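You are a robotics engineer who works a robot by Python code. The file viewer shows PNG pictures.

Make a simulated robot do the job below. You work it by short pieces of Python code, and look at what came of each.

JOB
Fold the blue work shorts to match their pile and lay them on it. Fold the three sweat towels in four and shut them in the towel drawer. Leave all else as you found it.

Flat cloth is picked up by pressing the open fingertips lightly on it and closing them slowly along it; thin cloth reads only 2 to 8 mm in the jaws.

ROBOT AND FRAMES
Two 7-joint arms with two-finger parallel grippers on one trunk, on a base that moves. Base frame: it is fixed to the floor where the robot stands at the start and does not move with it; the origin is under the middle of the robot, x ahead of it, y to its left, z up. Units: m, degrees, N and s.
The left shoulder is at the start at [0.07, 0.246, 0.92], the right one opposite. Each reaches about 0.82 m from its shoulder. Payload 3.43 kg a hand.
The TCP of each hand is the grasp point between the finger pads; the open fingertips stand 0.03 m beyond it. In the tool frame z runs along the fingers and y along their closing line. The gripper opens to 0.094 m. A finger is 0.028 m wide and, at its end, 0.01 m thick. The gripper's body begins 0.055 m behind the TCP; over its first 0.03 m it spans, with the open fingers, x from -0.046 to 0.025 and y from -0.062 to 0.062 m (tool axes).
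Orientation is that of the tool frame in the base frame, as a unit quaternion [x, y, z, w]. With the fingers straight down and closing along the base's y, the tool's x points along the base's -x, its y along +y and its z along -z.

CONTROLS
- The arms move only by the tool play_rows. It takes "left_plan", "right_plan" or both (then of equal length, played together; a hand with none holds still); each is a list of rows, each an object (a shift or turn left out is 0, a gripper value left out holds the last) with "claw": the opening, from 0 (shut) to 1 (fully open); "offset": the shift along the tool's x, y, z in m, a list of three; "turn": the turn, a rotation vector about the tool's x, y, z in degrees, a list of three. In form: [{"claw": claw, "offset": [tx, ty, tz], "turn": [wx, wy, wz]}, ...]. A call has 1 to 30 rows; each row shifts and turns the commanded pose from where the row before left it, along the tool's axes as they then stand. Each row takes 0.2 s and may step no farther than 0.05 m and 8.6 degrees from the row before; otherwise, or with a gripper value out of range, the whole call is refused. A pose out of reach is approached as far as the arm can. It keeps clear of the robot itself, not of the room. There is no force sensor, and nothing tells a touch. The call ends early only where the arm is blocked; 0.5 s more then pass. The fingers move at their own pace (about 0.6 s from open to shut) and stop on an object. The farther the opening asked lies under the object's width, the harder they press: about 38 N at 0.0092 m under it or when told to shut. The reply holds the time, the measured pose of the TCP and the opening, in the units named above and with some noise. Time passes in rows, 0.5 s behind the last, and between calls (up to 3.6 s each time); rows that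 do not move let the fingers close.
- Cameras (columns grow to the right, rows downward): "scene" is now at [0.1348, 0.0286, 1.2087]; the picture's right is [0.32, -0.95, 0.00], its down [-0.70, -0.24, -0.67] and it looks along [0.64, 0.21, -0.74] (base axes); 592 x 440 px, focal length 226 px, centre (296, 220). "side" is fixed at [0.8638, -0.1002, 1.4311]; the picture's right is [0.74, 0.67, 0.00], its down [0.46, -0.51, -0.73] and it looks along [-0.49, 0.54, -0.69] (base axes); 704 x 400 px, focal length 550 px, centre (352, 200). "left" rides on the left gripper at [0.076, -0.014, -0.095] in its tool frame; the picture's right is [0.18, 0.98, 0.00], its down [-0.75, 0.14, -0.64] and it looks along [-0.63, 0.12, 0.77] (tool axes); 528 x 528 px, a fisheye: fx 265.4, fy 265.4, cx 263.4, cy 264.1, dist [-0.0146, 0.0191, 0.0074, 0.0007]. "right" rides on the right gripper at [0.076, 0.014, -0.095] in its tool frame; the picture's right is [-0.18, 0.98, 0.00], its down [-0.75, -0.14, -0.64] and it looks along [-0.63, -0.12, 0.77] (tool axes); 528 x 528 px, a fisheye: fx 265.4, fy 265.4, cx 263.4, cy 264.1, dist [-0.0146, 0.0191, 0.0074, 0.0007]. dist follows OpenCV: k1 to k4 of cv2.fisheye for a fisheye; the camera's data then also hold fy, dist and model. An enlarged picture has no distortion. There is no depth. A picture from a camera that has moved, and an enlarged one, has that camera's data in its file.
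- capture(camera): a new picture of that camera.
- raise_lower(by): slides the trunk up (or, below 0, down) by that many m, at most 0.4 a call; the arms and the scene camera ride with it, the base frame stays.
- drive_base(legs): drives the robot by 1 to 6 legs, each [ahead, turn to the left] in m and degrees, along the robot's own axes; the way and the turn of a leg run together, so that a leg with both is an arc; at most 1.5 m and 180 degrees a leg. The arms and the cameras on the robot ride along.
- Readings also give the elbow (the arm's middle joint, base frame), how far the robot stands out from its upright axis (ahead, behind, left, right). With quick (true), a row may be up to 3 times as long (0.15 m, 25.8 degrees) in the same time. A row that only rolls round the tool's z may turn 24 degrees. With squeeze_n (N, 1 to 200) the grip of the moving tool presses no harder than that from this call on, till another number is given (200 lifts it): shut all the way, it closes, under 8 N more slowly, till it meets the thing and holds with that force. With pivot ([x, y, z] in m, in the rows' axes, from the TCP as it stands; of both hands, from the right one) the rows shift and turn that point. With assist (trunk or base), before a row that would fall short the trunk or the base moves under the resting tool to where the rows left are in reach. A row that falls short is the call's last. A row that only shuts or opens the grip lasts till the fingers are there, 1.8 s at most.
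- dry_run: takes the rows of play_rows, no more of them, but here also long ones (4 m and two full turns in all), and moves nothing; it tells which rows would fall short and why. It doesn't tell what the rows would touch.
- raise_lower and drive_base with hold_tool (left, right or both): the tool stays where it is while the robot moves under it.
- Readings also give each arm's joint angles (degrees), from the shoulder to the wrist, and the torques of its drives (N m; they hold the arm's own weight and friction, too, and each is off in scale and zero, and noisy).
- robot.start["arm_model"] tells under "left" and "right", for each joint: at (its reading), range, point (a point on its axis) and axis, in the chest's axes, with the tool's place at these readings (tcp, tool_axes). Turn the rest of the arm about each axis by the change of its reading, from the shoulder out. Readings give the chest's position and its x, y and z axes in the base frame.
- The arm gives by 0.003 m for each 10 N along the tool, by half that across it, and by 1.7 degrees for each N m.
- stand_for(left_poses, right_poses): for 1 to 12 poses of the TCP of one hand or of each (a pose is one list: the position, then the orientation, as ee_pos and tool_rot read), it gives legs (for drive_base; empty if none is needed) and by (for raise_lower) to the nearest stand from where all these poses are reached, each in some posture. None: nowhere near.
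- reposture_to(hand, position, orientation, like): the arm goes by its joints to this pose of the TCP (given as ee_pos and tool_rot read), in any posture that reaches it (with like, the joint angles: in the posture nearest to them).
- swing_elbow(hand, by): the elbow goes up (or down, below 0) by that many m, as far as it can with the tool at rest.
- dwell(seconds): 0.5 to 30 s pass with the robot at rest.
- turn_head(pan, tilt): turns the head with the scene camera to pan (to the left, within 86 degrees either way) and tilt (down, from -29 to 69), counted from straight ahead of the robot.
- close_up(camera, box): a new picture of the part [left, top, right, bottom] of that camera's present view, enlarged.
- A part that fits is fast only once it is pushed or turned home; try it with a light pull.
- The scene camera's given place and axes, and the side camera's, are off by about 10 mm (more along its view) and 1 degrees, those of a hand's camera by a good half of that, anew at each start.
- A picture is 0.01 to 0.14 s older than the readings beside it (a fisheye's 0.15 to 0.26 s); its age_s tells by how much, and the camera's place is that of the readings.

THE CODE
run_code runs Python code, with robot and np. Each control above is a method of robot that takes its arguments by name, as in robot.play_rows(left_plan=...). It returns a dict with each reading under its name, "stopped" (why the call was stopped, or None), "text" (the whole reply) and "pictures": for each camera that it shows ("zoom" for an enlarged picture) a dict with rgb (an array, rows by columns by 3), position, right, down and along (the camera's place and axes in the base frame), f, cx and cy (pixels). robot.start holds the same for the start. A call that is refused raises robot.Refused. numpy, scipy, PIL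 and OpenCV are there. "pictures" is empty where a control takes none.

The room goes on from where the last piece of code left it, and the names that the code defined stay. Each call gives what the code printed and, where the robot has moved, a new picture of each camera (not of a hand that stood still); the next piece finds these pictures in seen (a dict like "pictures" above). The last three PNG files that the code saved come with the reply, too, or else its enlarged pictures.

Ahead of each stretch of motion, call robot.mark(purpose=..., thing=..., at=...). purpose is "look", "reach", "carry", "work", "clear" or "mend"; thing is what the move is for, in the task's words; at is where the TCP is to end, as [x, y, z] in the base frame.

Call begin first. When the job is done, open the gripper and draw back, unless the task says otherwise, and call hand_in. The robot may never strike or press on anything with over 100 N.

Request:
begin()

```text
The code runs in /workdir/runs/start0.
time: 0.0
left_ee_pos: [0.3818, 0.4459, 1.0223]
left_tool_rot: [0.0, 1.0, -0.001, 0.0]
left_grip_width: 0.094
left_joint angles: [169.6, -11.2, -46.0, 93.6, 48.7, -105.7, -12.4]
left_joint torques: [8.55, -2.8, -2.44, -6.68, -0.04, -0.13, -0.09]
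left_elbow: [0.142, 0.211, 1.2]
right_ee_pos: [0.4218, 0.0439, 1.013]
right_tool_rot: [0.001, 1.0, 0.001, -0.002]
right_grip_width: 0.094
right_joint angles: [136.9, 6.1, 79.3, 73.3, 93.5, 123.1, -156.1]
right_joint torques: [13.6, 5.01, 4.32, -5.4, 0.05, 0.1, 0.04]
right_elbow: [0.273, -0.248, 1.129]
trunk travel left (down, up): [-0.5, 0.34]
robot x, y, heading: [0.0006, -0.0053, 0.0]
stands out: [0.48, 0.27, 0.51, 0.32]
chest position: [0.0001, 0.0001, 0.9199]
chest axes: [[1.0, 0.0, -0.0001], [0.0, 1.0, -0.0001], [0.0001, 0.0001, 1.0]]
head pan, tilt: [18.6, 47.6]
at 0 s; pictures: scene, right, left, side
```

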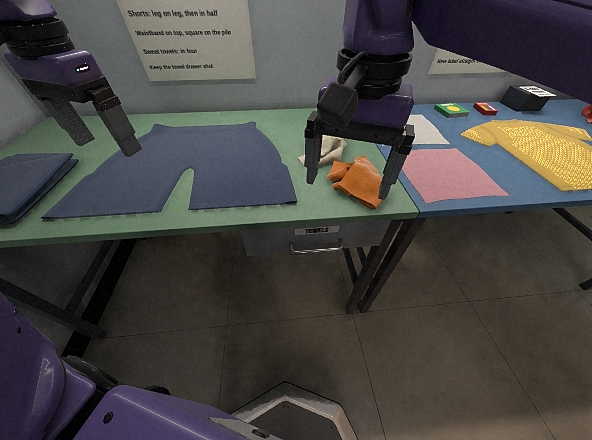

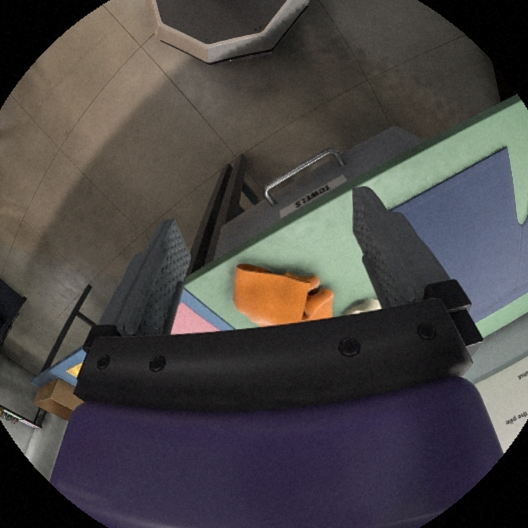

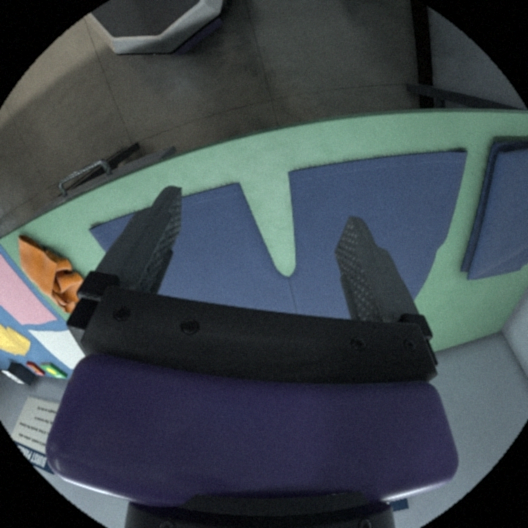

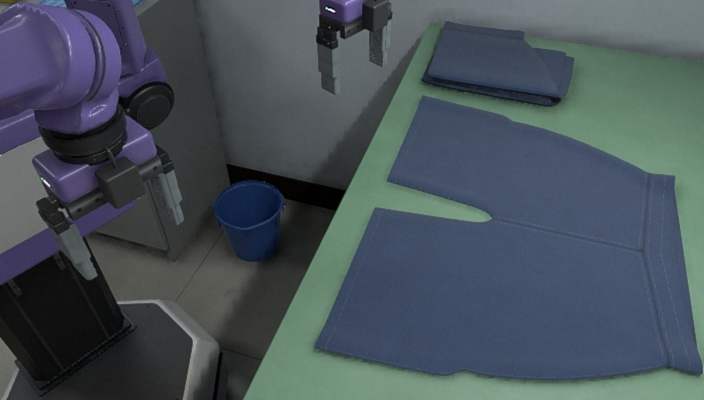

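```python
from PIL import Image
import json
print({k:(v if k!='pictures' else list(v.keys())) for k,v in robot.start.items() if k!='text'})
print({k:(v if k!='rgb' else v.shape) for k,v in robot.start['pictures']['scene'].items()})
def save(p,n):
    Image.fromarray(p['rgb']).save(n)
r=robot.close_up(camera='scene',box=[100,0,280,100]); save(r['pictures']['zoom'],'a.png'); print(r['pictures']['zoom']['rgb'].shape)
r=robot.close_up(camera='scene',box=[280,80,592,280]); save(r['pictures']['zoom'],'b.png')
r=robot.close_up(camera='side',box=[400,0,600,130]); save(r['pictures']['zoom'],'c.png')
```

```text
{'stopped': None, 'time': 0.0, 'left_ee_pos': [0.3818, 0.4459, 1.0223], 'left_tool_rot': [0.0, 1.0, -0.001, 0.0], 'left_grip_width': 0.094, 'left_joint angles': [169.6, -11.2, -46.0, 93.6, 48.7, -105.7, -12.4], 'left_joint torques': [8.55, -2.8, -2.44, -6.68, -0.04, -0.13, -0.09], 'left_elbow': [0.142, 0.211, 1.2], 'right_ee_pos': [0.4218, 0.0439, 1.013], 'right_tool_rot': [0.001, 1.0, 0.001, -0.002], 'right_grip_width': 0.094, 'right_joint angles': [136.9, 6.1, 79.3, 73.3, 93.5, 123.1, -156.1], 'right_joint torques': [13.6, 5.01, 4.32, -5.4, 0.05, 0.1, 0.04], 'right_elbow': [0.273, -0.248, 1.129], 'trunk travel left (down, up)': [-0.5, 0.34], 'robot x, y, heading': [0.0006, -0.0053, 0.0], 'stands out': [0.48, 0.27, 0.51, 0.32], 'chest position': [0.0001, 0.0001, 0.9199], 'chest axes': [[1.0, 0.0, -0.0001], [0.0, 1.0, -0.0001], [0.0001, 0.0001, 1.0]], 'head pan, tilt': [18.6, 47.6], 'pictures': ['scene', 'right', 'left', 'side'], 'arm_model': {'left': {'at': [169.62, -11.23, -46.0, 93.57, 48.73, -105.72, -12.35], 'range': [[-66.0, 170.0], [-23.0, 147.0], [-147.0, 147.0], [2.0, 144.0], [-164.0, 164.0], [-164.0, 164.0], [-172.0, 172.0]], 'point': [[0.0699, 0.177, 0.0001], [0.0699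, 0.2462, 0.0001], [0.0852, 0.2292, 0.0839], [0.1421, 0.2107, 0.2798], [0.2231, 0.2829, 0.3034], [0.3815, 0.4458, 0.2926], [0.3815, 0.4457, 0.2376]], 'axis': [[0.0, -1.0, -0.0001], [-0.9836, 0.0, 0.1801], [-0.1767, 0.1949, -0.9648], [-0.6832, 0.6814, 0.2628], [-0.6962, -0.7163, 0.0473], [0.1854, -0.8455, 0.5008], [-0.0003, 0.0007, 1.0]], 'slides': [False, False, False, False, False, False, False], 'tcp': [0.3815, 0.4456, 0.1026], 'tool_axes': [[-1.0, -0.0004, -0.0003], [-0.0004, 1.0, -0.0007], [0.0003, -0.0007, -1.0]]}, 'right': {'at': [136.87, 6.11, 79.3, 73.3, 93.47, 123.06, -156.07], 'range': [[-66.0, 170.0], [-23.0, 147.0], [-147.0, 147.0], [2.0, 144.0], [-164.0, 164.0], [-164.0, 164.0], [-172.0, 172.0]], 'point': [[0.0699, -0.1772, 0.0001], [0.0699, -0.2464, 0.0], [0.1289, -0.2556, 0.0631], [0.2728, -0.2483, 0.2087], [0.3325, -0.1627, 0.2469], [0.422, 0.0432, 0.2833], [0.4219, 0.0433, 0.2283]], 'axis': [[0.0, -1.0, -0.0001], [0.7299, 0.0001, -0.6835], [0.6797, -0.1066, 0.7258], [-0.7037, 0.1846, 0.6861], [0.3936, 0.9052, 0.1602], [-0.3513, 0.7933, -0.4973], [-0.0024, 0.0025, -1.0]], 'slides': [False, False, False, False, False, False, False], 'tcp': [0.4216, 0.0436, 0.0933], 'tool_axes': [[-1.0, 0.0015, 0.0024], [0.0015, 1.0, 0.0025], [-0.0024, 0.0025, -1.0]]}}}
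{'position': array([0.1348, 0.0286, 1.2087]), 'right': array([ 3.184e-01, -9.480e-01,  1.000e-04]), 'down': array([-0.7004, -0.2353, -0.6739]), 'along': array([ 0.6388,  0.2145, -0.7388]), 'f': 226.0, 'cx': 296.0, 'cy': 220.0, 'age_s': 0.065, 'rgb': (440, 592, 3)}
(440, 592, 3)
at 0 s; pictures: a.png, b.png, c.png
```

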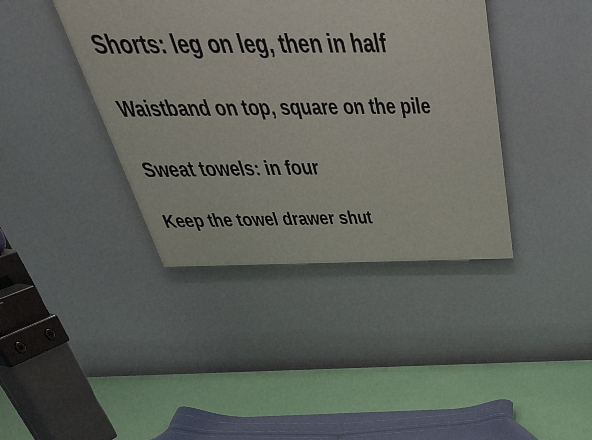

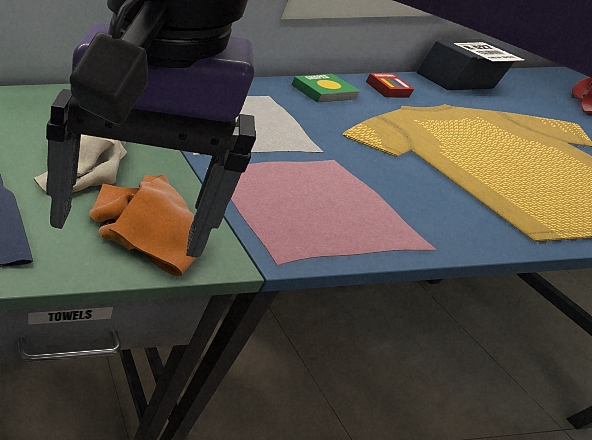

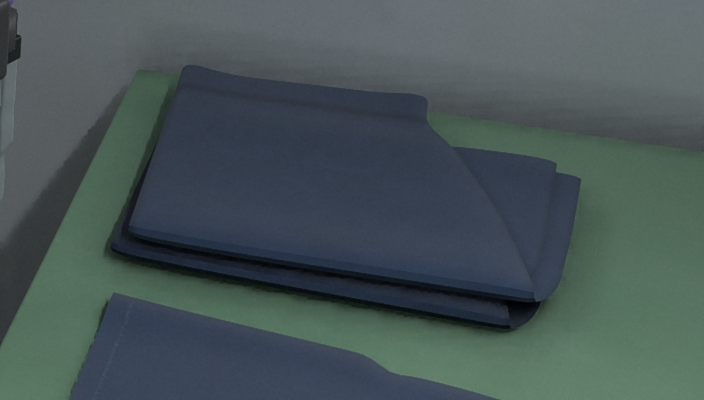

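```python
r=robot.close_up(camera='scene',box=[410,20,530,110]); save(r['pictures']['zoom'],'a.png')
r=robot.close_up(camera='scene',box=[290,100,460,225]); save(r['pictures']['zoom'],'b.png')
r=robot.close_up(camera='left',box=[0,200,180,480]); save(r['pictures']['zoom'],'c.png')
```

```text
at 0 s; pictures: a.png, b.png, c.png
```

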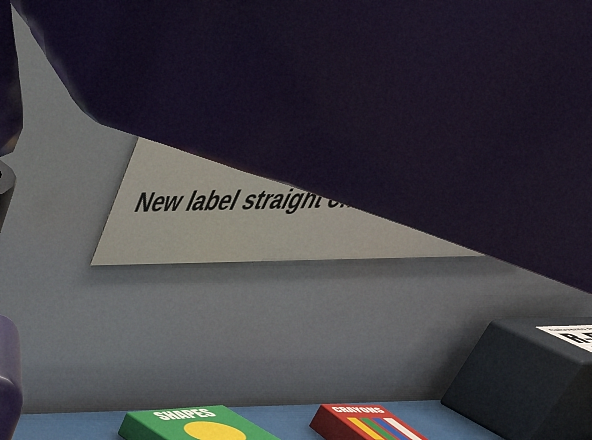

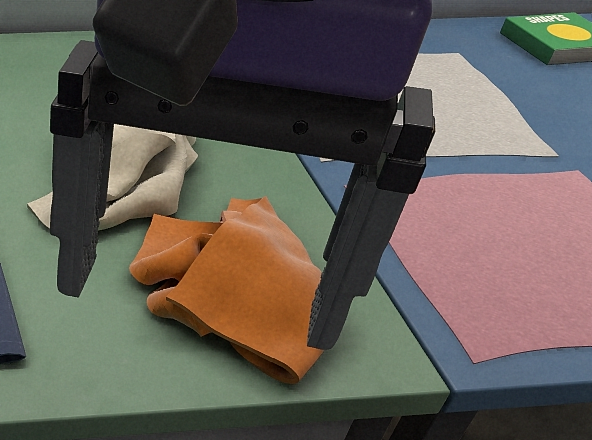

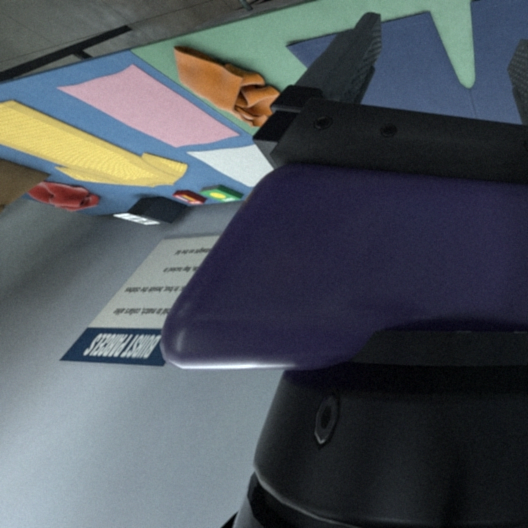

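```python
r=robot.close_up(camera='left',box=[10,370,110,470]); Image.fromarray(r['pictures']['zoom']['rgb']).rotate(180).save('a.png')
r=robot.close_up(camera='right',box=[200,220,420,360]); Image.fromarray(r['pictures']['zoom']['rgb']).rotate(180).save('b.png')
robot.mark(purpose='look',thing='sign and pile of shorts',at=[0.38,0.446,1.02])
r=robot.turn_head(pan=25,tilt=25)
print(r['text'])
```

```text
time: 1.3
left_ee_pos: [0.3818, 0.4459, 1.0223]
left_tool_rot: [0.0, 1.0, 0.0, 0.0]
left_grip_width: 0.094
left_joint angles: [169.6, -11.2, -46.0, 93.6, 48.7, -105.7, -12.3]
left_joint torques: [8.74, -2.82, -2.43, -6.84, -0.01, -0.19, -0.06]
left_elbow: [0.142, 0.211, 1.2]
right_ee_pos: [0.4218, 0.0439, 1.0129]
right_tool_rot: [0.001, 1.0, 0.001, -0.002]
right_grip_width: 0.094
right_joint angles: [136.9, 6.1, 79.3, 73.3, 93.5, 123.1, -156.1]
right_joint torques: [13.86, 4.64, 4.65, -5.25, 0.08, 0.09, 0.06]
right_elbow: [0.273, -0.248, 1.129]
trunk travel left (down, up): [-0.5, 0.34]
robot x, y, heading: [0.0006, -0.0053, 0.0]
stands out: [0.48, 0.27, 0.51, 0.32]
chest position: [0.0001, 0.0001, 0.9199]
chest axes: [[1.0, 0.0, -0.0001], [0.0, 1.0, -0.0001], [0.0001, 0.0001, 1.0]]
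head pan, tilt: [25.1, 25.0]
at 1 s; pictures: scene, side, a.png, b.png
```

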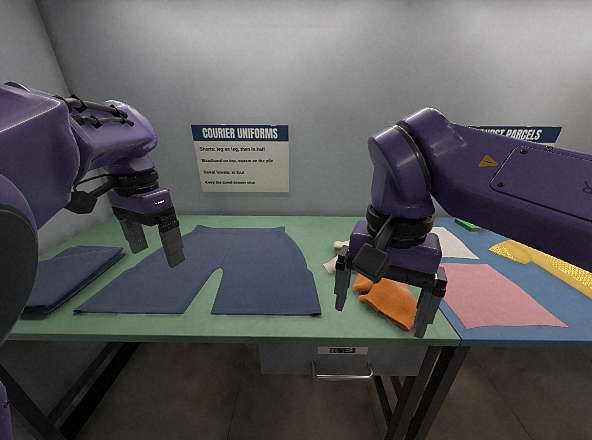

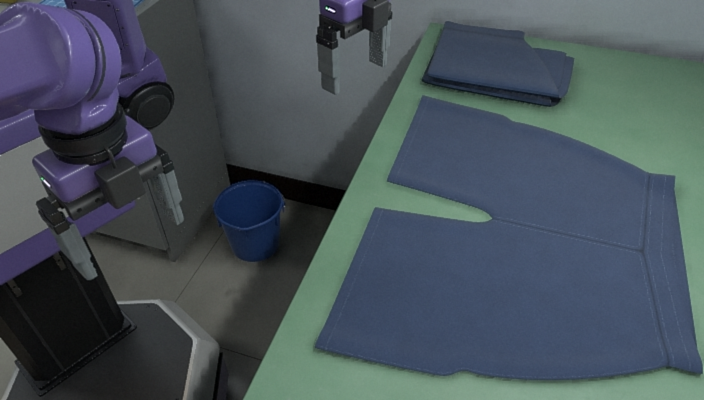

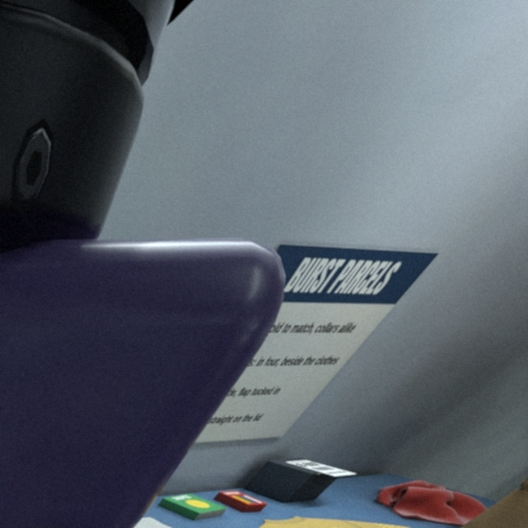

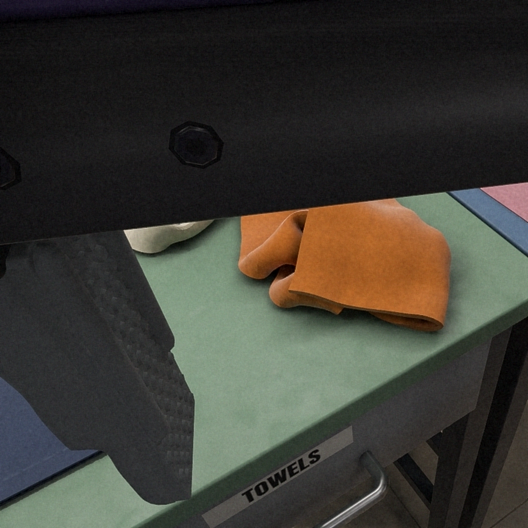

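```python
import cv2
from scipy.spatial.transform import Rotation as Rot
S0=robot.start['pictures']
print({k:(v if k!='rgb' else v.shape) for k,v in S0['left'].items()})
print({k:(v if k!='rgb' else v.shape) for k,v in S0['side'].items()})
def ray(p,u,v):
    if p.get('model','')and 'fish' in str(p.get('model')):
        K=np.array([[p['f'],0,p['cx']],[0,p.get('fy',p['f']),p['cy']],[0,0,1.]])
        x=(u-p['cx'])/p['f'];y=(v-p['cy'])/p.get('fy',p['f'])
        td=np.hypot(x,y);t=td;k=p['dist']
        for _ in range(20):
            t=td/(1+k[0]*t**2+k[1]*t**4+k[2]*t**6+k[3]*t**8)
        s=np.sin(t)/max(td,1e-9)
        d=x*s*np.array(p['right'])+y*s*np.array(p['down'])+np.cos(t)*np.array(p['along'])
    else:
        d=(u-p['cx'])/p['f']*np.array(p['right'])+(v-p['cy'])/p.get('fy',p['f'])*np.array(p['down'])+np.array(p['along'])
    return np.array(p['position'],float),d/np.linalg.norm(d)
def proj(p,X):
    X=np.asarray(X,float);D=X-np.array(p['position'])
    x=D@np.array(p['right']);y=D@np.array(p['down']);z=D@np.array(p['along'])
    if 'fish' in str(p.get('model','')):
        r=np.hypot(x,y);t=np.arctan2(r,z);k=p['dist']
        td=t*(1+k[0]*t**2+k[1]*t**4+k[2]*t**6+k[3]*t**8)
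        return np.stack([p['cx']+p['f']*td*x/np.maximum(r,1e-9),p['cy']+p.get('fy',p['f'])*td*y/np.maximum(r,1e-9)],-1)
    z=np.where(z<1e-3,np.nan,z)
    return np.stack([p['cx']+p['f']*x/z,p['cy']+p.get('fy',p['f'])*y/z],-1)
def onz(p,u,v,z):
    o,d=ray(p,u,v);return o+d*(z-o[2])/d[2]
def tri(*obs):
    A=np.zeros((3,3));b=np.zeros(3);R=[]
    for p,u,v in obs:
        o,d=ray(p,u,v);M=np.eye(3)-np.outer(d,d);A+=M;b+=M@o;R.append((o,M))
    X=np.linalg.solve(A,b)
    return X,[round(float(np.linalg.norm(M@(X-o))),4) for o,M in R]
np.set_printoptions(precision=4,suppress=True,linewidth=150)
sc=S0['scene'];sd=S0['side'];lf=S0['left'];rt=S0['right']
for n,a,b,c in [('LO',(42,218),(422,96),(466,151)),('LI',(161,211),(387,181),(289,171)),('RI',(189,208),(375,208),(240,182)),('RO',(297,202),(314,347),(90,229)),('WL',(155,124),(675,175),None),('WR',(254,121),(702,375),None),('C',(191,167),(493,219),(289,276))]:
    print(n,tri((sc,*a),(sd,*b)), tri((sc,*a),(sd,*b),(lf,*c)) if c else '', tri((sd,*b),(lf,*c)) if c else '')
```

```text
{'position': array([0.3062, 0.4318, 1.1175]), 'right': array([-1.830e-01,  9.831e-01, -9.000e-04]), 'down': array([0.7534, 0.1408, 0.6424]), 'along': array([ 0.6317,  0.1169, -0.7664]), 'f': 265.4, 'cx': 263.4, 'cy': 264.1, 'fy': 265.4, 'dist': array([-0.0146,  0.0191,  0.0074,  0.0007]), 'model': 'fisheye', 'age_s': 0.183, 'rgb': (528, 528, 3)}
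{'position': array([ 0.8638, -0.1002,  1.4311]), 'right': array([0.738 , 0.6748, 0.    ]), 'down': array([ 0.4624, -0.5057, -0.7283]), 'along': array([-0.4914,  0.5375, -0.6852]), 'f': 549.5, 'cx': 352.0, 'cy': 200.0, 'age_s': 0.098, 'rgb': (400, 704, 3)}
LO (array([0.2961, 0.7429, 0.7951]), [0.0046, 0.0046]) (array([0.3011, 0.7344, 0.798 ]), [0.0097, 0.0018, 0.0082]) (array([0.3079, 0.7236, 0.8034]), [0.0006, 0.0006])
LI (array([0.4136, 0.487 , 0.7896]), [0.0045, 0.0045]) (array([0.4144, 0.4859, 0.7907]), [0.0048, 0.0044, 0.0014]) (array([0.4156, 0.4845, 0.7877]), [0.0017, 0.0017])
RI (array([0.4437, 0.4207, 0.7918]), [0.0062, 0.0062]) (array([0.4436, 0.4236, 0.7897]), [0.0057, 0.0071, 0.0021]) (array([0.4432, 0.4228, 0.7838]), [0.0036, 0.0036])
RO (array([0.5582, 0.1637, 0.7901]), [0.0046, 0.0046]) (array([0.5598, 0.1681, 0.7837]), [0.0049, 0.0078, 0.006]) (array([0.558 , 0.1675, 0.7793]), [0.0061, 0.0061])
WL (array([0.7871, 0.8263, 0.8052]), [0.0045, 0.0045])  
WR (array([0.9513, 0.4746, 0.7936]), [0.0108, 0.0108])  
C (array([0.6036, 0.5326, 0.7899]), [0.0051, 0.0051]) (array([0.6017, 0.5322, 0.7878]), [0.0071, 0.0039, 0.0048]) (array([0.6021, 0.5322, 0.7816]), [0.001, 0.001])
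at 1 s; pictures: none, as the robot has not moved
```

```python
ZT=0.783
sc1=seen['scene']
for p,pts in [(sc,[(0,241),(200,226),(419,212),(590,201)]),(sc1,[(20,334),(250,337),(461,339)]),(sd,[(432,24),(340,205),(244,398)])]:
    P=np.array([onz(p,u,v,ZT) for u,v in pts]);print(P); d=P[-1]-P[0];print(np.degrees(np.arctan2(d[1],d[0])))
TH=np.radians(24.5)
def setT(th):
    global N_,L_,TH
    TH=th;N_=np.array([np.cos(th),np.sin(th),0]);L_=np.array([-np.sin(th),np.cos(th),0])
setT(TH)
def W(a,b,z): return a*N_+b*L_+np.array([0,0,z])   # a: into table, b: left
def T(X): X=np.asarray(X);return np.array([X@N_,X@L_,X[2]])
def ortho(p,a0,a1,b0,b1,z=None,res=0.002,grid=0.1,name=None):
    z=ZT if z is None else z
    A=np.arange(a1,a0,-res);B=np.arange(b1,b0,-res)
    AA,BB=np.meshgrid(A,B,indexing='ij')
    X=AA[...,None]*N_+BB[...,None]*L_+np.array([0,0,z])
    uv=np.nan_to_num(proj(p,X),nan=-10).astype(np.float32)
    im=cv2.remap(np.ascontiguousarray(p['rgb']),uv[...,0],uv[...,1],cv2.INTER_CUBIC)
    if grid:
        ov=im.copy()
        for a in np.arange(np.ceil(a0/grid)*grid,a1,grid):
            y=int(round((a1-a)/res));cv2.line(ov,(0,y),(im.shape[1],y),(255,255,0),1)
        for b in np.arange(np.ceil(b0/grid)*grid,b1,grid):
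            x=int(round((b1-b)/res));cv2.line(ov,(x,0),(x,im.shape[0]),(255,255,0),1)
        im=cv2.addWeighted(ov,0.3,im,0.7,0)
        for a in np.arange(np.ceil(a0/grid)*grid,a1,grid):
            y=int(round((a1-a)/res));cv2.putText(im,'%.2f'%a,(2,y-2),0,0.4,(255,255,0),1)
        for b in np.arange(np.ceil(b0/grid)*grid,b1,grid):
            x=int(round((b1-b)/res));cv2.putText(im,'%.2f'%b,(x+2,12),0,0.4,(255,255,0),1)
    if name: Image.fromarray(im).save(name)
    return im
ortho(sc,0.4,1.4,-0.9,1.1,name='a.png');ortho(sd,0.4,1.4,-0.3,1.1,res=0.0015,name='b.png');ortho(sc1,0.4,1.4,-0.9,1.1,name='c.png');
```

```text
[[ 0.218   0.7903  0.783 ]
 [ 0.4076  0.3723  0.783 ]
 [ 0.6331 -0.1459  0.783 ]
 [ 0.8288 -0.5949  0.783 ]]
-66.2061875958803
[[ 0.2044  0.784   0.783 ]
 [ 0.4254  0.2926  0.783 ]
 [ 0.6253 -0.1471  0.783 ]]
-65.67291488338878
[[0.1008 1.0438 0.783 ]
 [0.3923 0.3852 0.783 ]
 [0.5425 0.0521 0.783 ]]
-65.9927854960647
at 1 s; pictures: a.png, b.png, c.png
```

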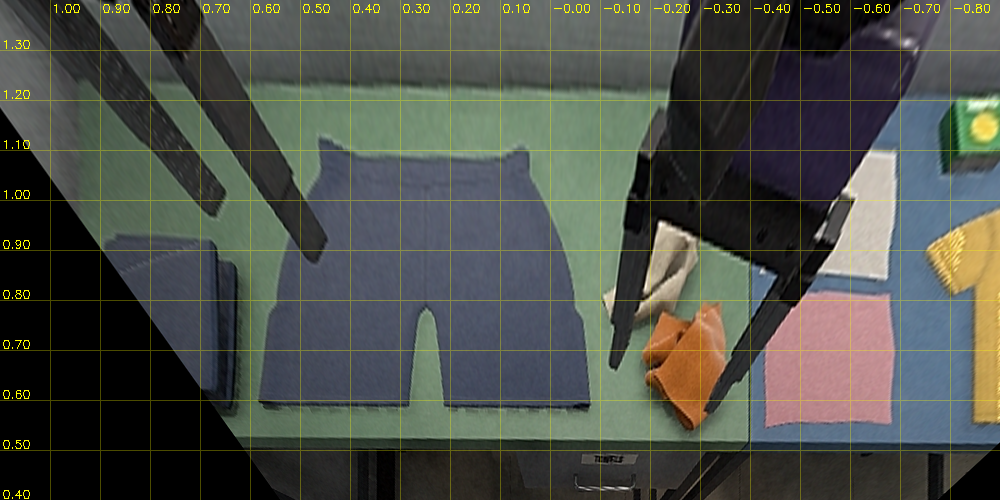

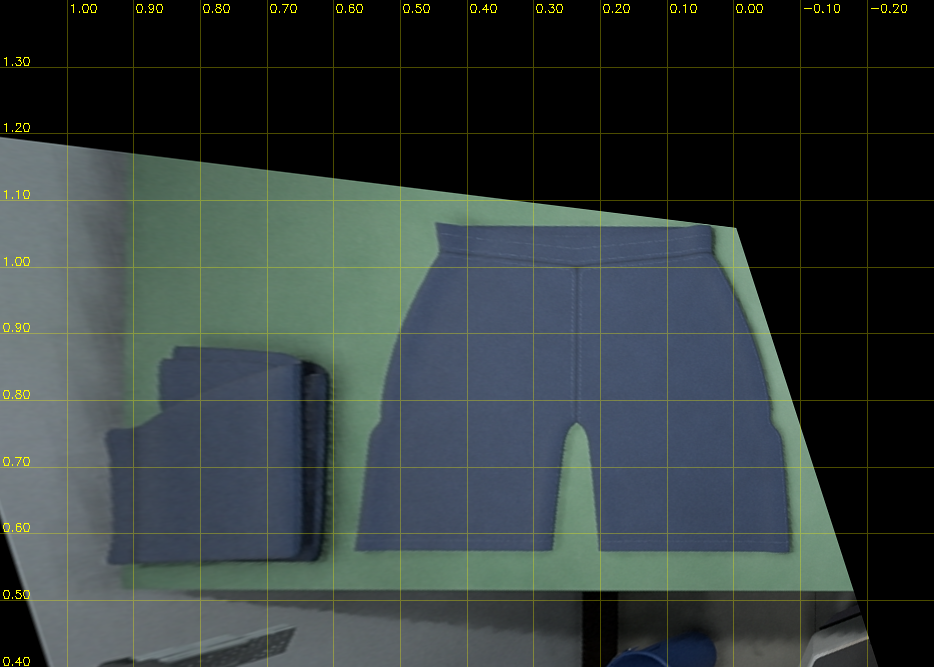

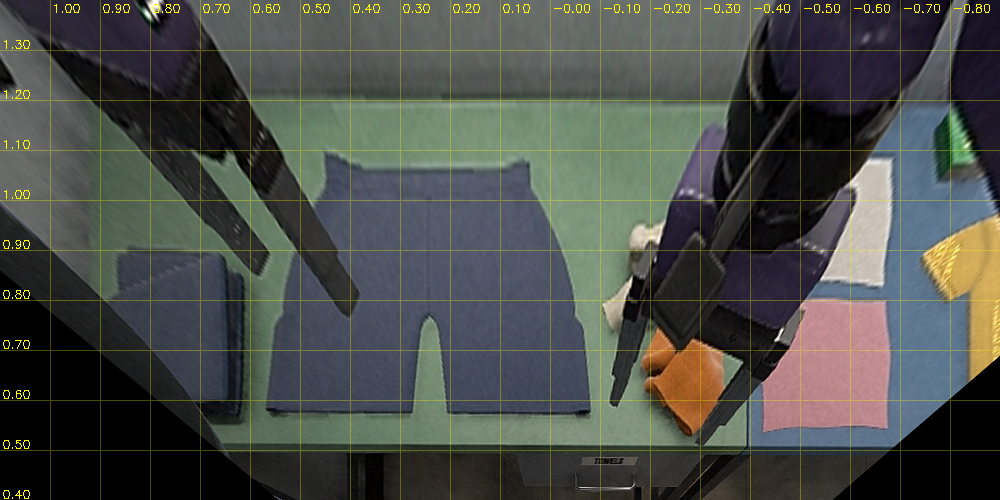

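```python
import time
setT(np.radians(24.1))
print('legs',T(onz(sc,62,357,0)),T(onz(sc,100,336,0)),T(onz(sc,350,312,0)),T(onz(sc,364,311,0)))
print('bucket',T(onz(sd,256,256,0)),'cabinet',T(onz(sd,170,262,0)),T(onz(sd,228,205,0)), 'wall',T(onz(sd,330,212,0)))
print('handle',[ (T(x),e) for x,e in [tri((sc,292,251),(rt,334,152)),tri((sc,342,248),(rt,267,191))]])
r=robot.close_up(camera='side',box=[0,150,260,400]); save(r['pictures']['zoom'],'a.png')
r=robot.close_up(camera='scene',box=[0,220,150,335]); zs=r['pictures']['zoom']; save(zs,'b.png')
r=robot.close_up(camera='left',box=[420,110,528,300]); zl=r['pictures']['zoom']; save(zl,'c.png')
```

```text
legs [0.4768 1.0337 0.    ] [0.5547 0.9012 0.    ] [ 0.5502 -0.3557  0.    ] [ 0.5482 -0.4308  0.    ]
bucket [0.0448 0.6301 0.    ] cabinet [-0.2206  0.5138  0.    ] [-0.1653  0.8267  0.    ] wall [0.212  0.9122 0.    ]
handle [(array([ 0.503 , -0.0546,  0.6721]), [0.0015, 0.0015]), (array([ 0.5011, -0.1956,  0.6712]), [0.0025, 0.0025])]
at 1 s; pictures: a.png, b.png, c.png
```

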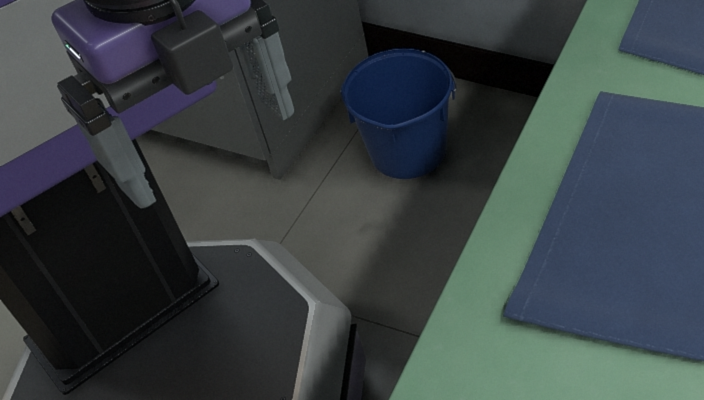

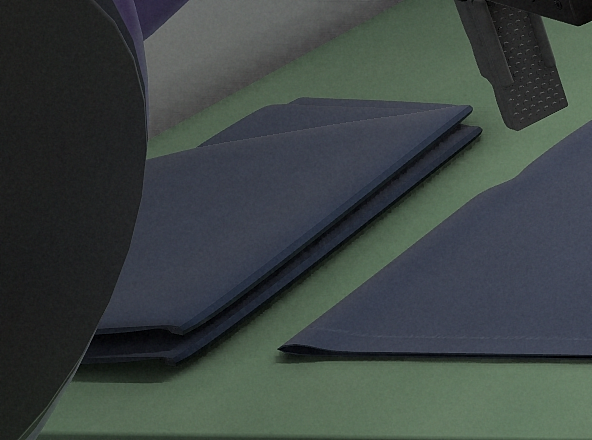

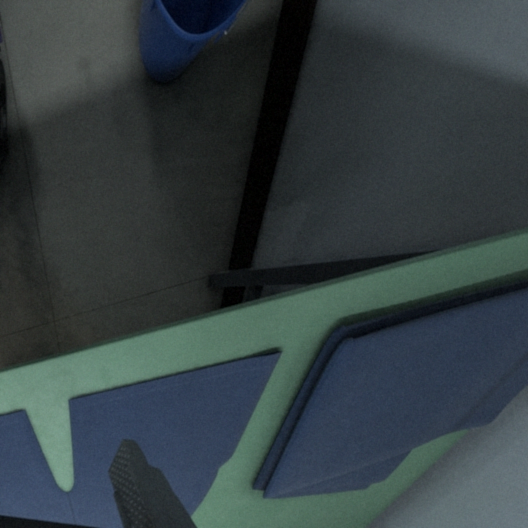

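```python
zd=robot.close_up(camera='side',box=[400,0,600,130])['pictures']['zoom']
def pt(*o):
    x,e=tri(*o);return T(x),e
print('top fold near',pt((zd,128,232),(zs,182,328),(zl,342,338)))
print('top fold far',pt((zd,537,298),(zs,471,107),(zl,266,497)))
print('bot fold near',pt((zd,110,247),(zs,176,360),(zl,338,320)))
print('bot fold far',pt((zd,512,328),(zs,481,129),(zl,254,488)))
print('hem far',pt((zd,556,162),(zl,412,452)),pt((zd,556,162),(zs,300,97)))
print('waist far',pt((zd,427,96),(zl,490,425)))
for z in (0.81,0.82,0.83):
    print(z,[T(onz(zd,u,v,z))[:2] for u,v in [(128,232),(537,298),(183,67),(427,96),(556,162)]])
print('column', [onz(sd,u,v,z) for z in (0.2,0.25,0.3) for u,v in [(42,394),(137,328)]])
AM=robot.start['arm_model']
def fk(h,q,full=False):
    m=AM[h];R=np.eye(3);t=np.zeros(3);P=[];A=[]
    for i in range(7):
        p=np.array(m['point'][i]);a=np.array(m['axis'][i]);a=a/np.linalg.norm(a)
        P.append(R@p+t);A.append(R@a)
        th=np.radians(q[i]-m['at'][i]);K=np.array([[0,-a[2],a[1]],[a[2],0,-a[0]],[-a[1],a[0],0]])
        Ri=np.eye(3)+np.sin(th)*K+(1-np.cos(th))*K@K
        t=R@(p-Ri@p)+t;R=R@Ri
    x=R@np.array(m['tcp'])+t;Rt=R@np.array(m['tool_axes']).T
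    return (x,Rt,np.array(P),np.array(A)) if full else (x,Rt)
def ik(h,x,Rt,q0,it=60,margin=3):
    q=np.array(q0,float);rg=np.array(AM[h]['range'])
    for _ in range(it):
        p,R,P,A=fk(h,q,True)
        e=np.r_[x-p,0.2*Rot.from_matrix(Rt@R.T).as_rotvec()]
        if np.linalg.norm(e)<2e-4:break
        J=np.r_[np.cross(A,p-P).T,0.2*A.T]
        free=np.ones(7,bool)
        for k in range(3):
            Jf=J*free
            dq=np.degrees(Jf.T@np.linalg.solve(Jf@Jf.T+2e-4*np.eye(6),e))
            bad=((q+dq<rg[:,0]+margin)&(dq<0)|(q+dq>rg[:,1]-margin)&(dq>0))&free
            if not bad.any():break
            free&=~bad
        dq*=min(1,20/max(np.abs(dq).max(),1e-9))
        q=np.clip(q+dq,rg[:,0]+margin,rg[:,1]-margin)
    return q,np.linalg.norm(e)
print(fk('left',AM['left']['at']))
print(fk('left',[0,0,0,2,0,0,0],True)[2],fk('right',[0,0,0,2,0,0,0],True)[2])
```

```text
top fold near (array([0.5713, 0.6076, 0.8085]), [0.0021, 0.009, 0.0106])
top fold far (array([0.8493, 0.6193, 0.8043]), [0.0015, 0.0064, 0.0068])
bot fold near (array([0.558 , 0.6087, 0.7925]), [0.003, 0.0069, 0.0089])
bot fold far (array([0.838 , 0.6064, 0.7867]), [0.0013, 0.0072, 0.0071])
hem far (array([0.8617, 0.9212, 0.7453]), [0.0082, 0.0082]) (array([0.8519, 0.7943, 0.8142]), [0.0027, 0.0027])
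waist far (array([0.7505, 0.8642, 0.817 ]), [0.0038, 0.0038])
0.81 [array([0.5708, 0.609 ]), array([0.8495, 0.6119]), array([0.5564, 0.8777]), array([0.7509, 0.888 ]), array([0.8532, 0.8089])]
0.82 [array([0.5736, 0.5921]), array([0.8478, 0.5949]), array([0.5594, 0.8564]), array([0.7508, 0.8666]), array([0.8515, 0.7888])]
0.83 [array([0.5764, 0.5751]), array([0.8462, 0.5779]), array([0.5625, 0.8351]), array([0.7508, 0.8451]), array([0.8498, 0.7686])]
column [array([-0.1088, -0.1286,  0.2   ]), array([-0.1046,  0.124 ,  0.2   ]), array([-0.0693, -0.1274,  0.25  ]), array([-0.0653,  0.1149,  0.25  ]), array([-0.0298, -0.1263,  0.3   ]), array([-0.0259,  0.1058,  0.3   ])]
(array([0.3815, 0.4456, 0.1026]), array([[-1.    , -0.0004,  0.0003],
       [-0.0004,  1.    , -0.0007],
       [-0.0003, -0.0007, -1.    ]]))
[[ 0.0699  0.177   0.0001]
 [ 0.0699  0.2462  0.0001]
 [ 0.0699  0.2461 -0.0868]
 [ 0.0402  0.2461 -0.2894]
 [ 0.0662  0.2462 -0.3974]
 [ 0.0582  0.2462 -0.6247]
 [ 0.0562  0.2461 -0.6797]] [[ 0.0699 -0.1772  0.0001]
 [ 0.0698 -0.2464  0.0002]
 [ 0.0699 -0.2463 -0.0867]
 [ 0.0404 -0.2464 -0.2894]
 [ 0.0663 -0.2463 -0.3975]
 [ 0.0584 -0.2464 -0.6248]
 [ 0.0564 -0.2463 -0.6798]]
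at 1 s; pictures: 015_zoom.png
```

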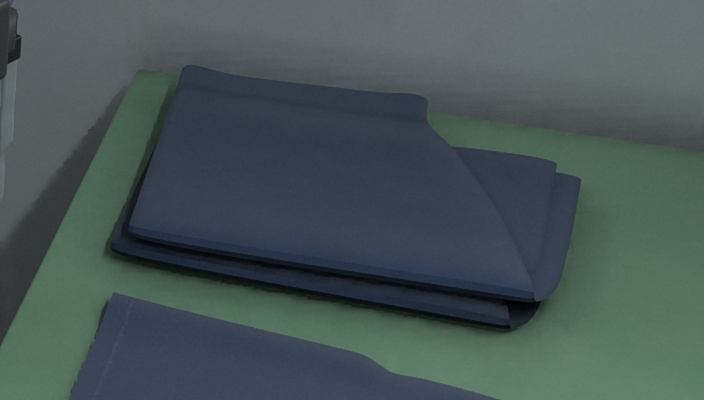

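```python
def onx(p,u,v,x):
    o,d=ray(p,u,v);return o+d*(x-o[0])/d[0]
for x in (0.0,0.05,0.1,0.15): print(x,onx(sd,0,280,x),onx(sd,135,212,x))
print('base rim',[onz(sd,u,v,0.25) for u,v in [(152,299),(217,340),(215,398)]],[onz(sc,u,v,0.25) for u,v in [(286,381),(340,404),(230,412)]])
# tool orientation in table frame (a,b,z): f = finger direction, c = closing axis hint
def Rdown(yaw=0,tilt=0,side=0):
    # yaw: about vertical (0: camera toward -a, closing along b); tilt: fingers lean away from the camera side (about closing axis); side: fingers lean toward tool +y
    R0=np.array([[-1,0,0],[0,1,0],[0,0,-1.]])
    return Rot.from_euler('z',yaw,degrees=True).as_matrix()@R0@Rot.from_euler('y',-tilt,degrees=True).as_matrix()@Rot.from_euler('x',-side,degrees=True).as_matrix()
print(Rdown(0,30),Rdown(0,0,30))
def segd(p1,q1,p2,q2):
    s=np.linspace(0,1,9)[:,None];A=p1+(q1-p1)*s;B=p2+(q2-p2)*s
    return np.linalg.norm(A[:,None]-B[None],axis=-1).min()
def caps(h,q):
    x,R,P,A=fk(h,q,True)
    return [(P[1],P[3],0.06),(P[3],P[5],0.055),(P[5],x-0.09*R[:,2],0.06),(x-0.09*R[:,2],x+0.02*R[:,2],0.025),(x+R@[0.076,0,-0.095],x+R@[0.06,0,-0.12],0.025)]
def clear(ql,qr):
    return min(segd(a[0],a[1],b[0],b[1])-a[2]-b[2] for a in caps('left',ql) for b in caps('right',qr))
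def tochest(st,p,R):
    a,b,hd,z=st;Rz=Rot.from_euler('z',hd,degrees=True).as_matrix()
    return Rz.T@(np.array(p)-[a,b,z]),Rz.T@R
rng=np.random.default_rng(0)
def sols(h,st,p,R,n=10):
    x,Rt=tochest(st,p,R);out=[];rg=np.array(AM[h]['range'])
    for i in range(n):
        q0=AM[h]['at'] if i==0 else rng.uniform(rg[:,0],rg[:,1])
        q,e=ik(h,x,Rt,q0)
        if e<1e-3:
            P=fk(h,q,True)[2]
            if P[3][2]+st[3]>0.9: out.append(q)
    return out
st=(0.3,0.15,30,1.12)
for lab,pl,Rl,pr,Rr in [('start',(0.6,0.53,0.81),Rdown(0,0),(1.02,0.41,0.81),Rdown(0,35)),('end',(0.6,-0.06,0.83),Rdown(0,0),(1.02,0.06,0.83),Rdown(0,35))]:
    Ls=sols('left',st,pl,Rl);Rs=sols('right',st,pr,Rr)
    print(lab,len(Ls),len(Rs),max([clear(a,b) for a in Ls for b in Rs],default=None))
    for q in Ls[:4]+Rs[:4]: print(q.round(0),fk('left' if any(q is l for l in Ls) else 'right',q,True)[2][3])
```

```text
0.0 [ 0.     -0.0698  0.669 ] [0.     0.1904 0.6474]
0.05 [ 0.05   -0.0715  0.7131] [0.05   0.1736 0.6927]
0.1 [ 0.1    -0.0733  0.7572] [0.1    0.1568 0.7381]
0.15 [ 0.15   -0.075   0.8013] [0.15   0.1399 0.7835]
base rim [array([-0.1152,  0.1903,  0.25  ]), array([0.1111, 0.2292, 0.25  ]), array([0.2297, 0.1329, 0.25  ])] [array([0.2337, 0.0985, 0.25  ]), array([ 0.232 , -0.0918,  0.25  ]), array([0.0988, 0.2417, 0.25  ])]
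[[-0.866  0.     0.5  ]
 [ 0.     1.     0.   ]
 [-0.5    0.    -0.866]] [[-1.     0.     0.   ]
 [ 0.     0.866  0.5  ]
 [ 0.     0.5   -0.866]]
start 3 0 None
[135. -17.   1. 111.  35. -29. -34.] [0.2872 0.1592 0.1731]
[135. -15.   3. 111.  28. -27. -30.] [0.2899 0.1711 0.1752]
[123.  26.  29. 111. -56. -48.  41.] [0.3073 0.3594 0.1248]
end 0 3 None
[ 112.   63.   41.   98.   40.   55. -110.] [ 0.216  -0.4958  0.0337]
[119.  -9. -30.  98. -65.  18.  90.] [ 0.3353 -0.2152  0.1153]
[  36.   65.  134.   98. -119.  -80.   85.] [ 0.1707 -0.4996 -0.1021]
at 1 s; pictures: none, as the robot has not moved
```

```python
def armopts(h,x,R):
    S=np.array([0.07,0.246 if h=='left' else -0.246,0]);w=x-0.19*R[:,2];d=np.linalg.norm(w-S)
    if d>0.605 or d<0.24:return []
    l1,l2=0.291,0.336;u=(w-S)/d;c=(l1**2-l2**2+d*d)/(2*d);r=np.sqrt(l1**2-c*c)
    up=np.array([0,0,1.])-u[2]*u;up/=np.linalg.norm(up);out=np.cross(up,u)*(1 if h=='left' else -1)
    o=[]
    for ph in (20,55,90,120):
        e=S+c*u+r*(np.cos(np.radians(ph))*up+np.sin(np.radians(ph))*out)
        if (e[1]-S[1])*(1 if h=='left' else -1)<-0.10:continue
        o.append([(S,e,0.06),(e,w,0.055),(w,x-0.09*R[:,2],0.06),(x-0.09*R[:,2],x+0.02*R[:,2],0.025),(x+R@[0.076,0,-0.095],x+R@[0.06,0,-0.12],0.025)])
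    return o
def pts(c):
    s=np.linspace(0,1,6)[:,None]
    return np.concatenate([a+(b-a)*s for a,b,r in c]),np.concatenate([[r]*6 for a,b,r in c])
def torso(P,r):
    d=np.maximum(np.abs(P-[-0.03,0,-0.05])-[0.16,0.16,0.17],0)
    return (np.linalg.norm(d,axis=1)-r)[4:].min()
def score(st,pl,Rls,pr,Rrs):
    Lo=[(i,pts(c)) for i,R in enumerate(Rls) for c in armopts('left',*tochest(st,pl,R))]
    Ro=[(i,pts(c)) for i,R in enumerate(Rrs) for c in armopts('right',*tochest(st,pr,R))]
    best=(-1,None,None)
    for i,(P,r) in Lo:
        t=torso(P,r)
        for j,(Q,s) in Ro:
            c=min(t,torso(Q,s),(np.linalg.norm(P[:,None]-Q[None],axis=-1)-r[:,None]-s[None]).min())
            if c>best[0]:best=(c,i,j)
    return best
def foldpt(s):
    return (0.60,0.235+0.30*np.cos(np.pi*s),0.81+0.18*np.sin(np.pi*s)),(1.03,0.235+0.18*np.cos(np.pi*s),0.81+0.13*np.sin(np.pi*s))
res=[];t0=time.time()
for a in (0.26,0.32,0.38):
 for b in (-0.1,-0.05,0,0.05,0.1,0.15,0.2):
  for hd in (15,30,45,60):
   for z in (1.05,1.15,1.24):
    st=(a,b,hd,z);sc_=[]
    for s in (0,1,0.75,0.5):
        pl,pr=foldpt(s)
        Rls=[Rdown(0,20)] if s==0 else [Rdown(0,20),Rdown(0,0,-30),Rdown(0,20,-30)]
        c=score(st,pl,Rls,pr,[Rdown(0,35)])
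        sc_.append(c[0])
        if c[0]<-0.03:break
    if len(sc_)==4:res.append((min(sc_),st,np.round(sc_,3)))
res.sort(key=lambda x:-x[0]);print(time.time()-t0)
for x in res[:15]:print(x)
```

```text
0.16747260093688965
at 1 s; pictures: none, as the robot has not moved
```

```python
import itertools
SS=(0,0.25,0.5,0.75,1)
tab={};t0=time.time()
for a,b,hd,z in itertools.product((0.2,0.26,0.32,0.38),np.round(np.arange(-0.25,0.36,0.05),2),(0,15,30,45,60,75),(1.05,1.15,1.24)):
    st=(a,float(b),hd,z);v=[]
    for s in SS:
        pl,pr=foldpt(s)
        Rls=[Rdown(0,20)] if s==0 else [Rdown(0,20),Rdown(0,0,-30),Rdown(0,20,-30)]
        v.append(score(st,pl,Rls,pr,[Rdown(0,35)])[0])
    tab[st]=np.array(v)
print(time.time()-t0)
for lab,idx in [('0-.5',[0,1,2]),('0-.75',[0,1,2,3]),('.5-1',[2,3,4]),('.25-1',[1,2,3,4]),('.75-1',[3,4])]:
    print(lab)
    for st in sorted(tab,key=lambda s:-tab[s][idx].min())[:8]:print(st,tab[st].round(3))
```

```text
5.332388639450073
0-.5
(0.32, -0.0, 60, 1.05) [ 0.163  0.165  0.151 -0.004 -1.   ]
(0.38, -0.0, 60, 1.05) [ 0.184  0.186  0.15  -0.022 -1.   ]
(0.38, -0.0, 60, 1.15) [ 0.167  0.187  0.15  -0.022 -0.06 ]
(0.32, 0.05, 60, 1.05) [ 0.165  0.163  0.136 -1.    -1.   ]
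(0.32, 0.05, 60, 1.15) [ 0.155  0.164  0.136 -1.    -1.   ]
(0.38, -0.05, 75, 1.05) [ 0.126  0.141  0.139 -0.026 -1.   ]
(0.26, 0.05, 60, 1.05) [ 0.142  0.141  0.123 -1.    -1.   ]
(0.38, -0.0, 75, 1.05) [ 0.137  0.144  0.121 -0.059 -1.   ]
0-.75
(0.32, -0.0, 60, 1.05) [ 0.163  0.165  0.151 -0.004 -1.   ]
(0.38, -0.0, 60, 1.05) [ 0.184  0.186  0.15  -0.022 -1.   ]
(0.38, -0.0, 60, 1.15) [ 0.167  0.187  0.15  -0.022 -0.06 ]
(0.38, 0.05, 45, 1.05) [ 0.149  0.177  0.111 -0.025 -1.   ]
(0.38, -0.05, 75, 1.05) [ 0.126  0.141  0.139 -0.026 -1.   ]
(0.38, 0.15, 30, 1.05) [ 0.139  0.155  0.036 -0.033 -1.   ]
(0.38, 0.15, 30, 1.15) [ 0.121  0.155  0.036 -0.033 -1.   ]
(0.38, 0.05, 60, 1.24) [ 0.16   0.179  0.115 -0.043 -1.   ]
.5-1
(0.38, -0.2, 60, 1.24) [-1.    -1.     0.165  0.146  0.107]
(0.38, -0.25, 75, 1.24) [-1.    -1.     0.142  0.133  0.101]
(0.32, -0.25, 75, 1.05) [-1.    -1.     0.113  0.12   0.1  ]
(0.32, -0.25, 75, 1.15) [-1.    -1.     0.12   0.119  0.099]
(0.38, -0.25, 75, 1.15) [-1.    -1.     0.144  0.141  0.095]
(0.32, -0.15, 60, 1.24) [-1.    -1.     0.161  0.126  0.088]
(0.38, -0.2, 75, 1.24) [-1.    -1.     0.144  0.119  0.085]
(0.38, -0.2, 60, 1.15) [-1.    -1.     0.177  0.14   0.082]
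.25-1
(0.38, -0.15, 75, 1.15) [-1.     0.123  0.146  0.063  0.009]
(0.38, -0.1, 75, 1.24) [-1.     0.128  0.141  0.03   0.007]
(0.38, -0.05, 60, 1.24) [-1.     0.169  0.177  0.021  0.007]
(0.38, -0.15, 75, 1.05) [-1.     0.121  0.14   0.062 -0.004]
(0.38, -0.1, 60, 1.05) [-1.     0.164  0.181  0.053 -0.012]
(0.38, -0.05, 75, 1.24) [-1.     0.135  0.139 -0.013 -0.01 ]
(0.32, -0.05, 60, 1.15) [-1.     0.166  0.16   0.051 -0.018]
(0.38, -0.0, 60, 1.24) [-1.     0.182  0.153 -0.022 -0.013]
.75-1
(0.32, -0.2, 45, 1.24) [-1.    -1.    -1.     0.15   0.137]
(0.32, -0.25, 60, 1.05) [-1.    -1.    -1.     0.158  0.136]
(0.38, -0.25, 60, 1.24) [-1.    -1.    -1.     0.171  0.135]
(0.32, -0.25, 60, 1.15) [-1.    -1.    -1.     0.157  0.132]
(0.38, -0.2, 45, 1.24) [-1.    -1.    -1.     0.138  0.132]
(0.26, -0.15, 45, 1.15) [-1.    -1.    -1.     0.16   0.125]
(0.26, -0.25, 60, 1.05) [-1.    -1.    -1.     0.137  0.124]
(0.38, -0.25, 60, 1.15) [-1.    -1.    -1.     0.178  0.123]
at 1 s; pictures: none, as the robot has not moved
```

```python
from scipy.interpolate import PchipInterpolator, CubicHermiteSpline
from scipy.spatial.transform import Slerp
last=None
def RT(): return np.array([N_,L_,[0,0,1.]]).T   # table -> base
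def upd(r):
    global last
    last=r
    if r.get('stopped'): print('STOPPED',r['stopped'])
    return r
def pose(h):
    return RT().T@np.array(last[h+'_ee_pos']),RT().T@Rot.from_quat(last[h+'_tool_rot']).as_matrix()
def stance():
    x,y,hd=last['robot x, y, heading'];p=T([x,y,0]);return (round(p[0],4),round(p[1],4),round(hd-np.degrees(TH),2),last['chest position'][2])
def show():
    print('t',last['time'],'stance',stance(),'out',last['stands out'])
    for h in ('left','right'):
        p,R=pose(h);print(h,p,'z-axis',R[:,2].round(2),'y-axis',R[:,1].round(2),'w',last[h+'_grip_width'],'q',last[h+'_joint angles'],'elbow',T(last[h+'_elbow']).round(2))
def simlegs(st,legs):
    a,b,hd=st[:3]
    for d,t in legs:
        tr=np.radians(t);c=d if abs(tr)<1e-6 else d*np.sin(tr/2)/(tr/2)
        a+=c*np.cos(np.radians(hd+t/2));b+=c*np.sin(np.radians(hd+t/2));hd+=t
    return (a,b,hd)
upd(robot.start)
legs=[[0.115,0],[0.27,84]]
print(simlegs(stance(),legs))
robot.mark(purpose='reach',thing='blue work shorts',at=W(0.60,0.54,0.81).tolist())
upd(robot.raise_lower(by=0.19))
upd(robot.drive_base(legs=legs))
show()
```

```text
(np.float64(0.3379067280903395), np.float64(0.02369338069155793), np.float64(59.9))
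t 9.4 stance (np.float64(0.3387), np.float64(0.0289), np.float64(60.1), 1.1098) out [0.48, 0.27, 0.51, 0.32]
left [0.1454 0.5823 1.2124] z-axis [ 0. -0. -1.] y-axis [-0.87  0.5  -0.  ] w 0.094 q [169.7, -11.2, -45.9, 93.5, 48.7, -105.8, -12.2] elbow [0.23 0.26 1.39]
right [0.5136 0.4153 1.2027] z-axis [-0. -0. -1.] y-axis [-0.86  0.5   0.  ] w 0.094 q [136.8, 6.2, 79.3, 73.4, 93.4, 123.1, -156.1] elbow [0.69 0.14 1.32]
at 9 s; pictures: scene, right, left, side
```

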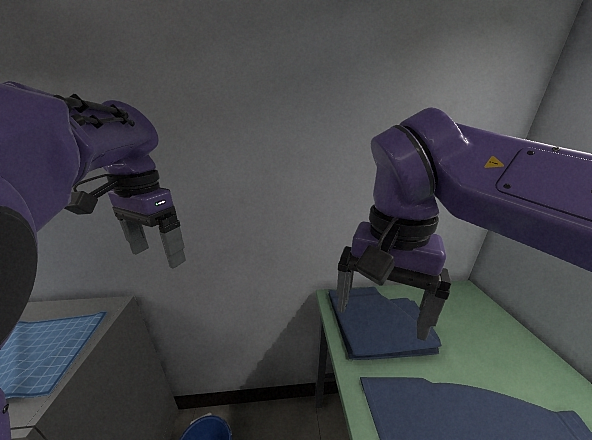

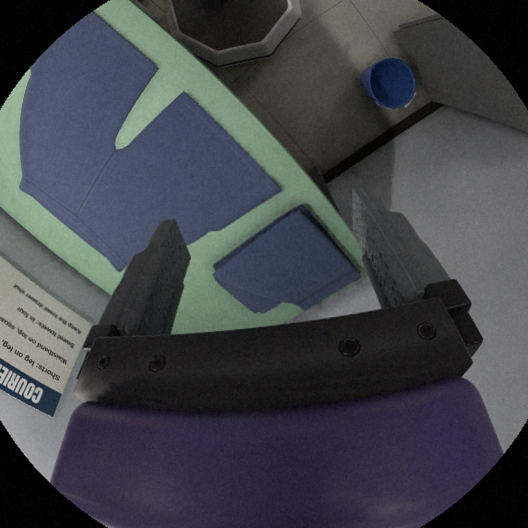

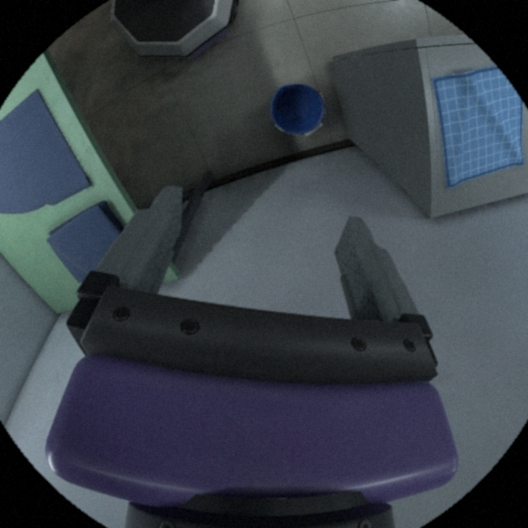

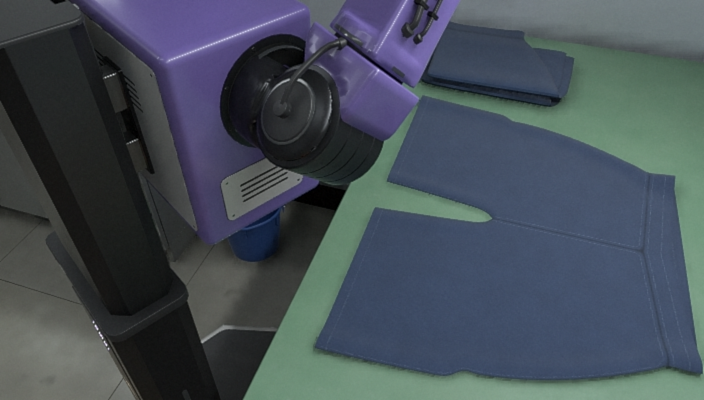

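```python
rt1=seen['right'];lf1=seen['left']
def mkrows(h,wps,ns,start=None,vmax=0.049,wmax=8.4):
    p0,R0=start if start else pose(h)
    c0=min(1,last[h+'_grip_width']/0.094)
    P=[p0];Rs=[R0];C=[None]
    for w in wps:
        P.append(np.array(w[0],float) if w[0] is not None else P[-1]);Rs.append(w[1] if len(w)>1 and w[1] is not None else Rs[-1]);C.append(w[2] if len(w)>2 else None)
    k=np.r_[0,np.cumsum(ns)];P=np.array(P);t=np.arange(k[-1]+1)
    d=PchipInterpolator(k,P).derivative()(k) if len(k)>2 else np.array([(P[1]-P[0])/k[1]]*2)
    d[0]=0.5*(P[1]-P[0])/ns[0];d[-1]=0.4*(P[-1]-P[-2])/ns[-1]
    X=CubicHermiteSpline(k,P,d)(t);RR=Slerp(k,Rot.from_matrix(np.array(Rs)))(t).as_matrix()
    rows=[];cc=c0;cl={}
    for i in range(1,len(k)):
        if C[i] is not None:
            for j in range(k[i-1]+1,k[i]+1): cl[j]=cc+(C[i]-cc)*(j-k[i-1])/(k[i]-k[i-1])
            cc=C[i]
    for j in range(1,len(t)):
        row={'offset':(RR[j-1].T@(X[j]-X[j-1])).tolist(),'turn':Rot.from_matrix(RR[j-1].T@RR[j]).as_rotvec(degrees=True).tolist()}
        if j in cl: row['claw']=float(np.clip(cl[j],0,1))
        rows.append(row)
    return rows,X,RR
def lim(rows):
    return max(np.linalg.norm(r['offset']) for r in rows),max(np.linalg.norm(r['turn']) for r in rows)
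cmd={}
def go(left=None,right=None,ns=None,dry=False,usecmd=False,**kw):
    pl={};ends={}
    for h,w in (('left',left),('right',right)):
        if w is not None:
            rows,X,RR=mkrows(h,w,ns,start=cmd.get(h) if usecmd else None);pl[h+'_plan']=rows;ends[h]=(X[-1],RR[-1])
            l=lim(rows)
            if dry: print(h,len(rows),np.round(l,3))
            assert dry or kw.get('quick') or (l[0]<=0.05 and l[1]<=8.6),(h,l)
    if dry:
        r=robot.dry_run(**pl);print(r['text']);return r
    r=upd(robot.play_rows(**pl,**kw));cmd.update(ends)
    for h in ends:
        p,R=pose(h);print(h,'at',p,'err mm',((p-ends[h][0])*1000).round(1),'deg %.1f'%np.degrees(Rot.from_matrix(R.T@ends[h][1]).magnitude()),'w',last[h+'_grip_width'])
    for ln in r['text'].split('\n'):
        if not (':' in ln and ln.split(':')[0] in r): print('  >>',ln)
    return r
def mark(p,t,at): robot.mark(purpose=p,thing=t,at=W(*at).tolist())
ortho(rt1,0.45,1.25,-0.2,1.0,res=0.0015,name='a.png')
upd(robot.turn_head(pan=-25,tilt=55))
go(left=[((0.45,0.56,1.05),Rdown(20,10)),((0.59,0.55,0.90),Rdown(0,20),0.7)],right=[((0.85,0.41,1.08),Rdown(15,28)),((1.0,0.42,0.90),Rdown(0,35),0.7)],ns=[10,7],dry=True);
```

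```text
left 17 [0.041 4.107]
right 17 [0.042 5.253]
left hand would fall short: row 4, 5, 6, 7 (row 4: the arm would meet the robot's body; short by 0.011 m and 1.0 degrees; another posture of the arm reaches the last pose; with assist the robot looks for a place from which the rows are in reach)
at 11 s; pictures: scene, side, a.png
```

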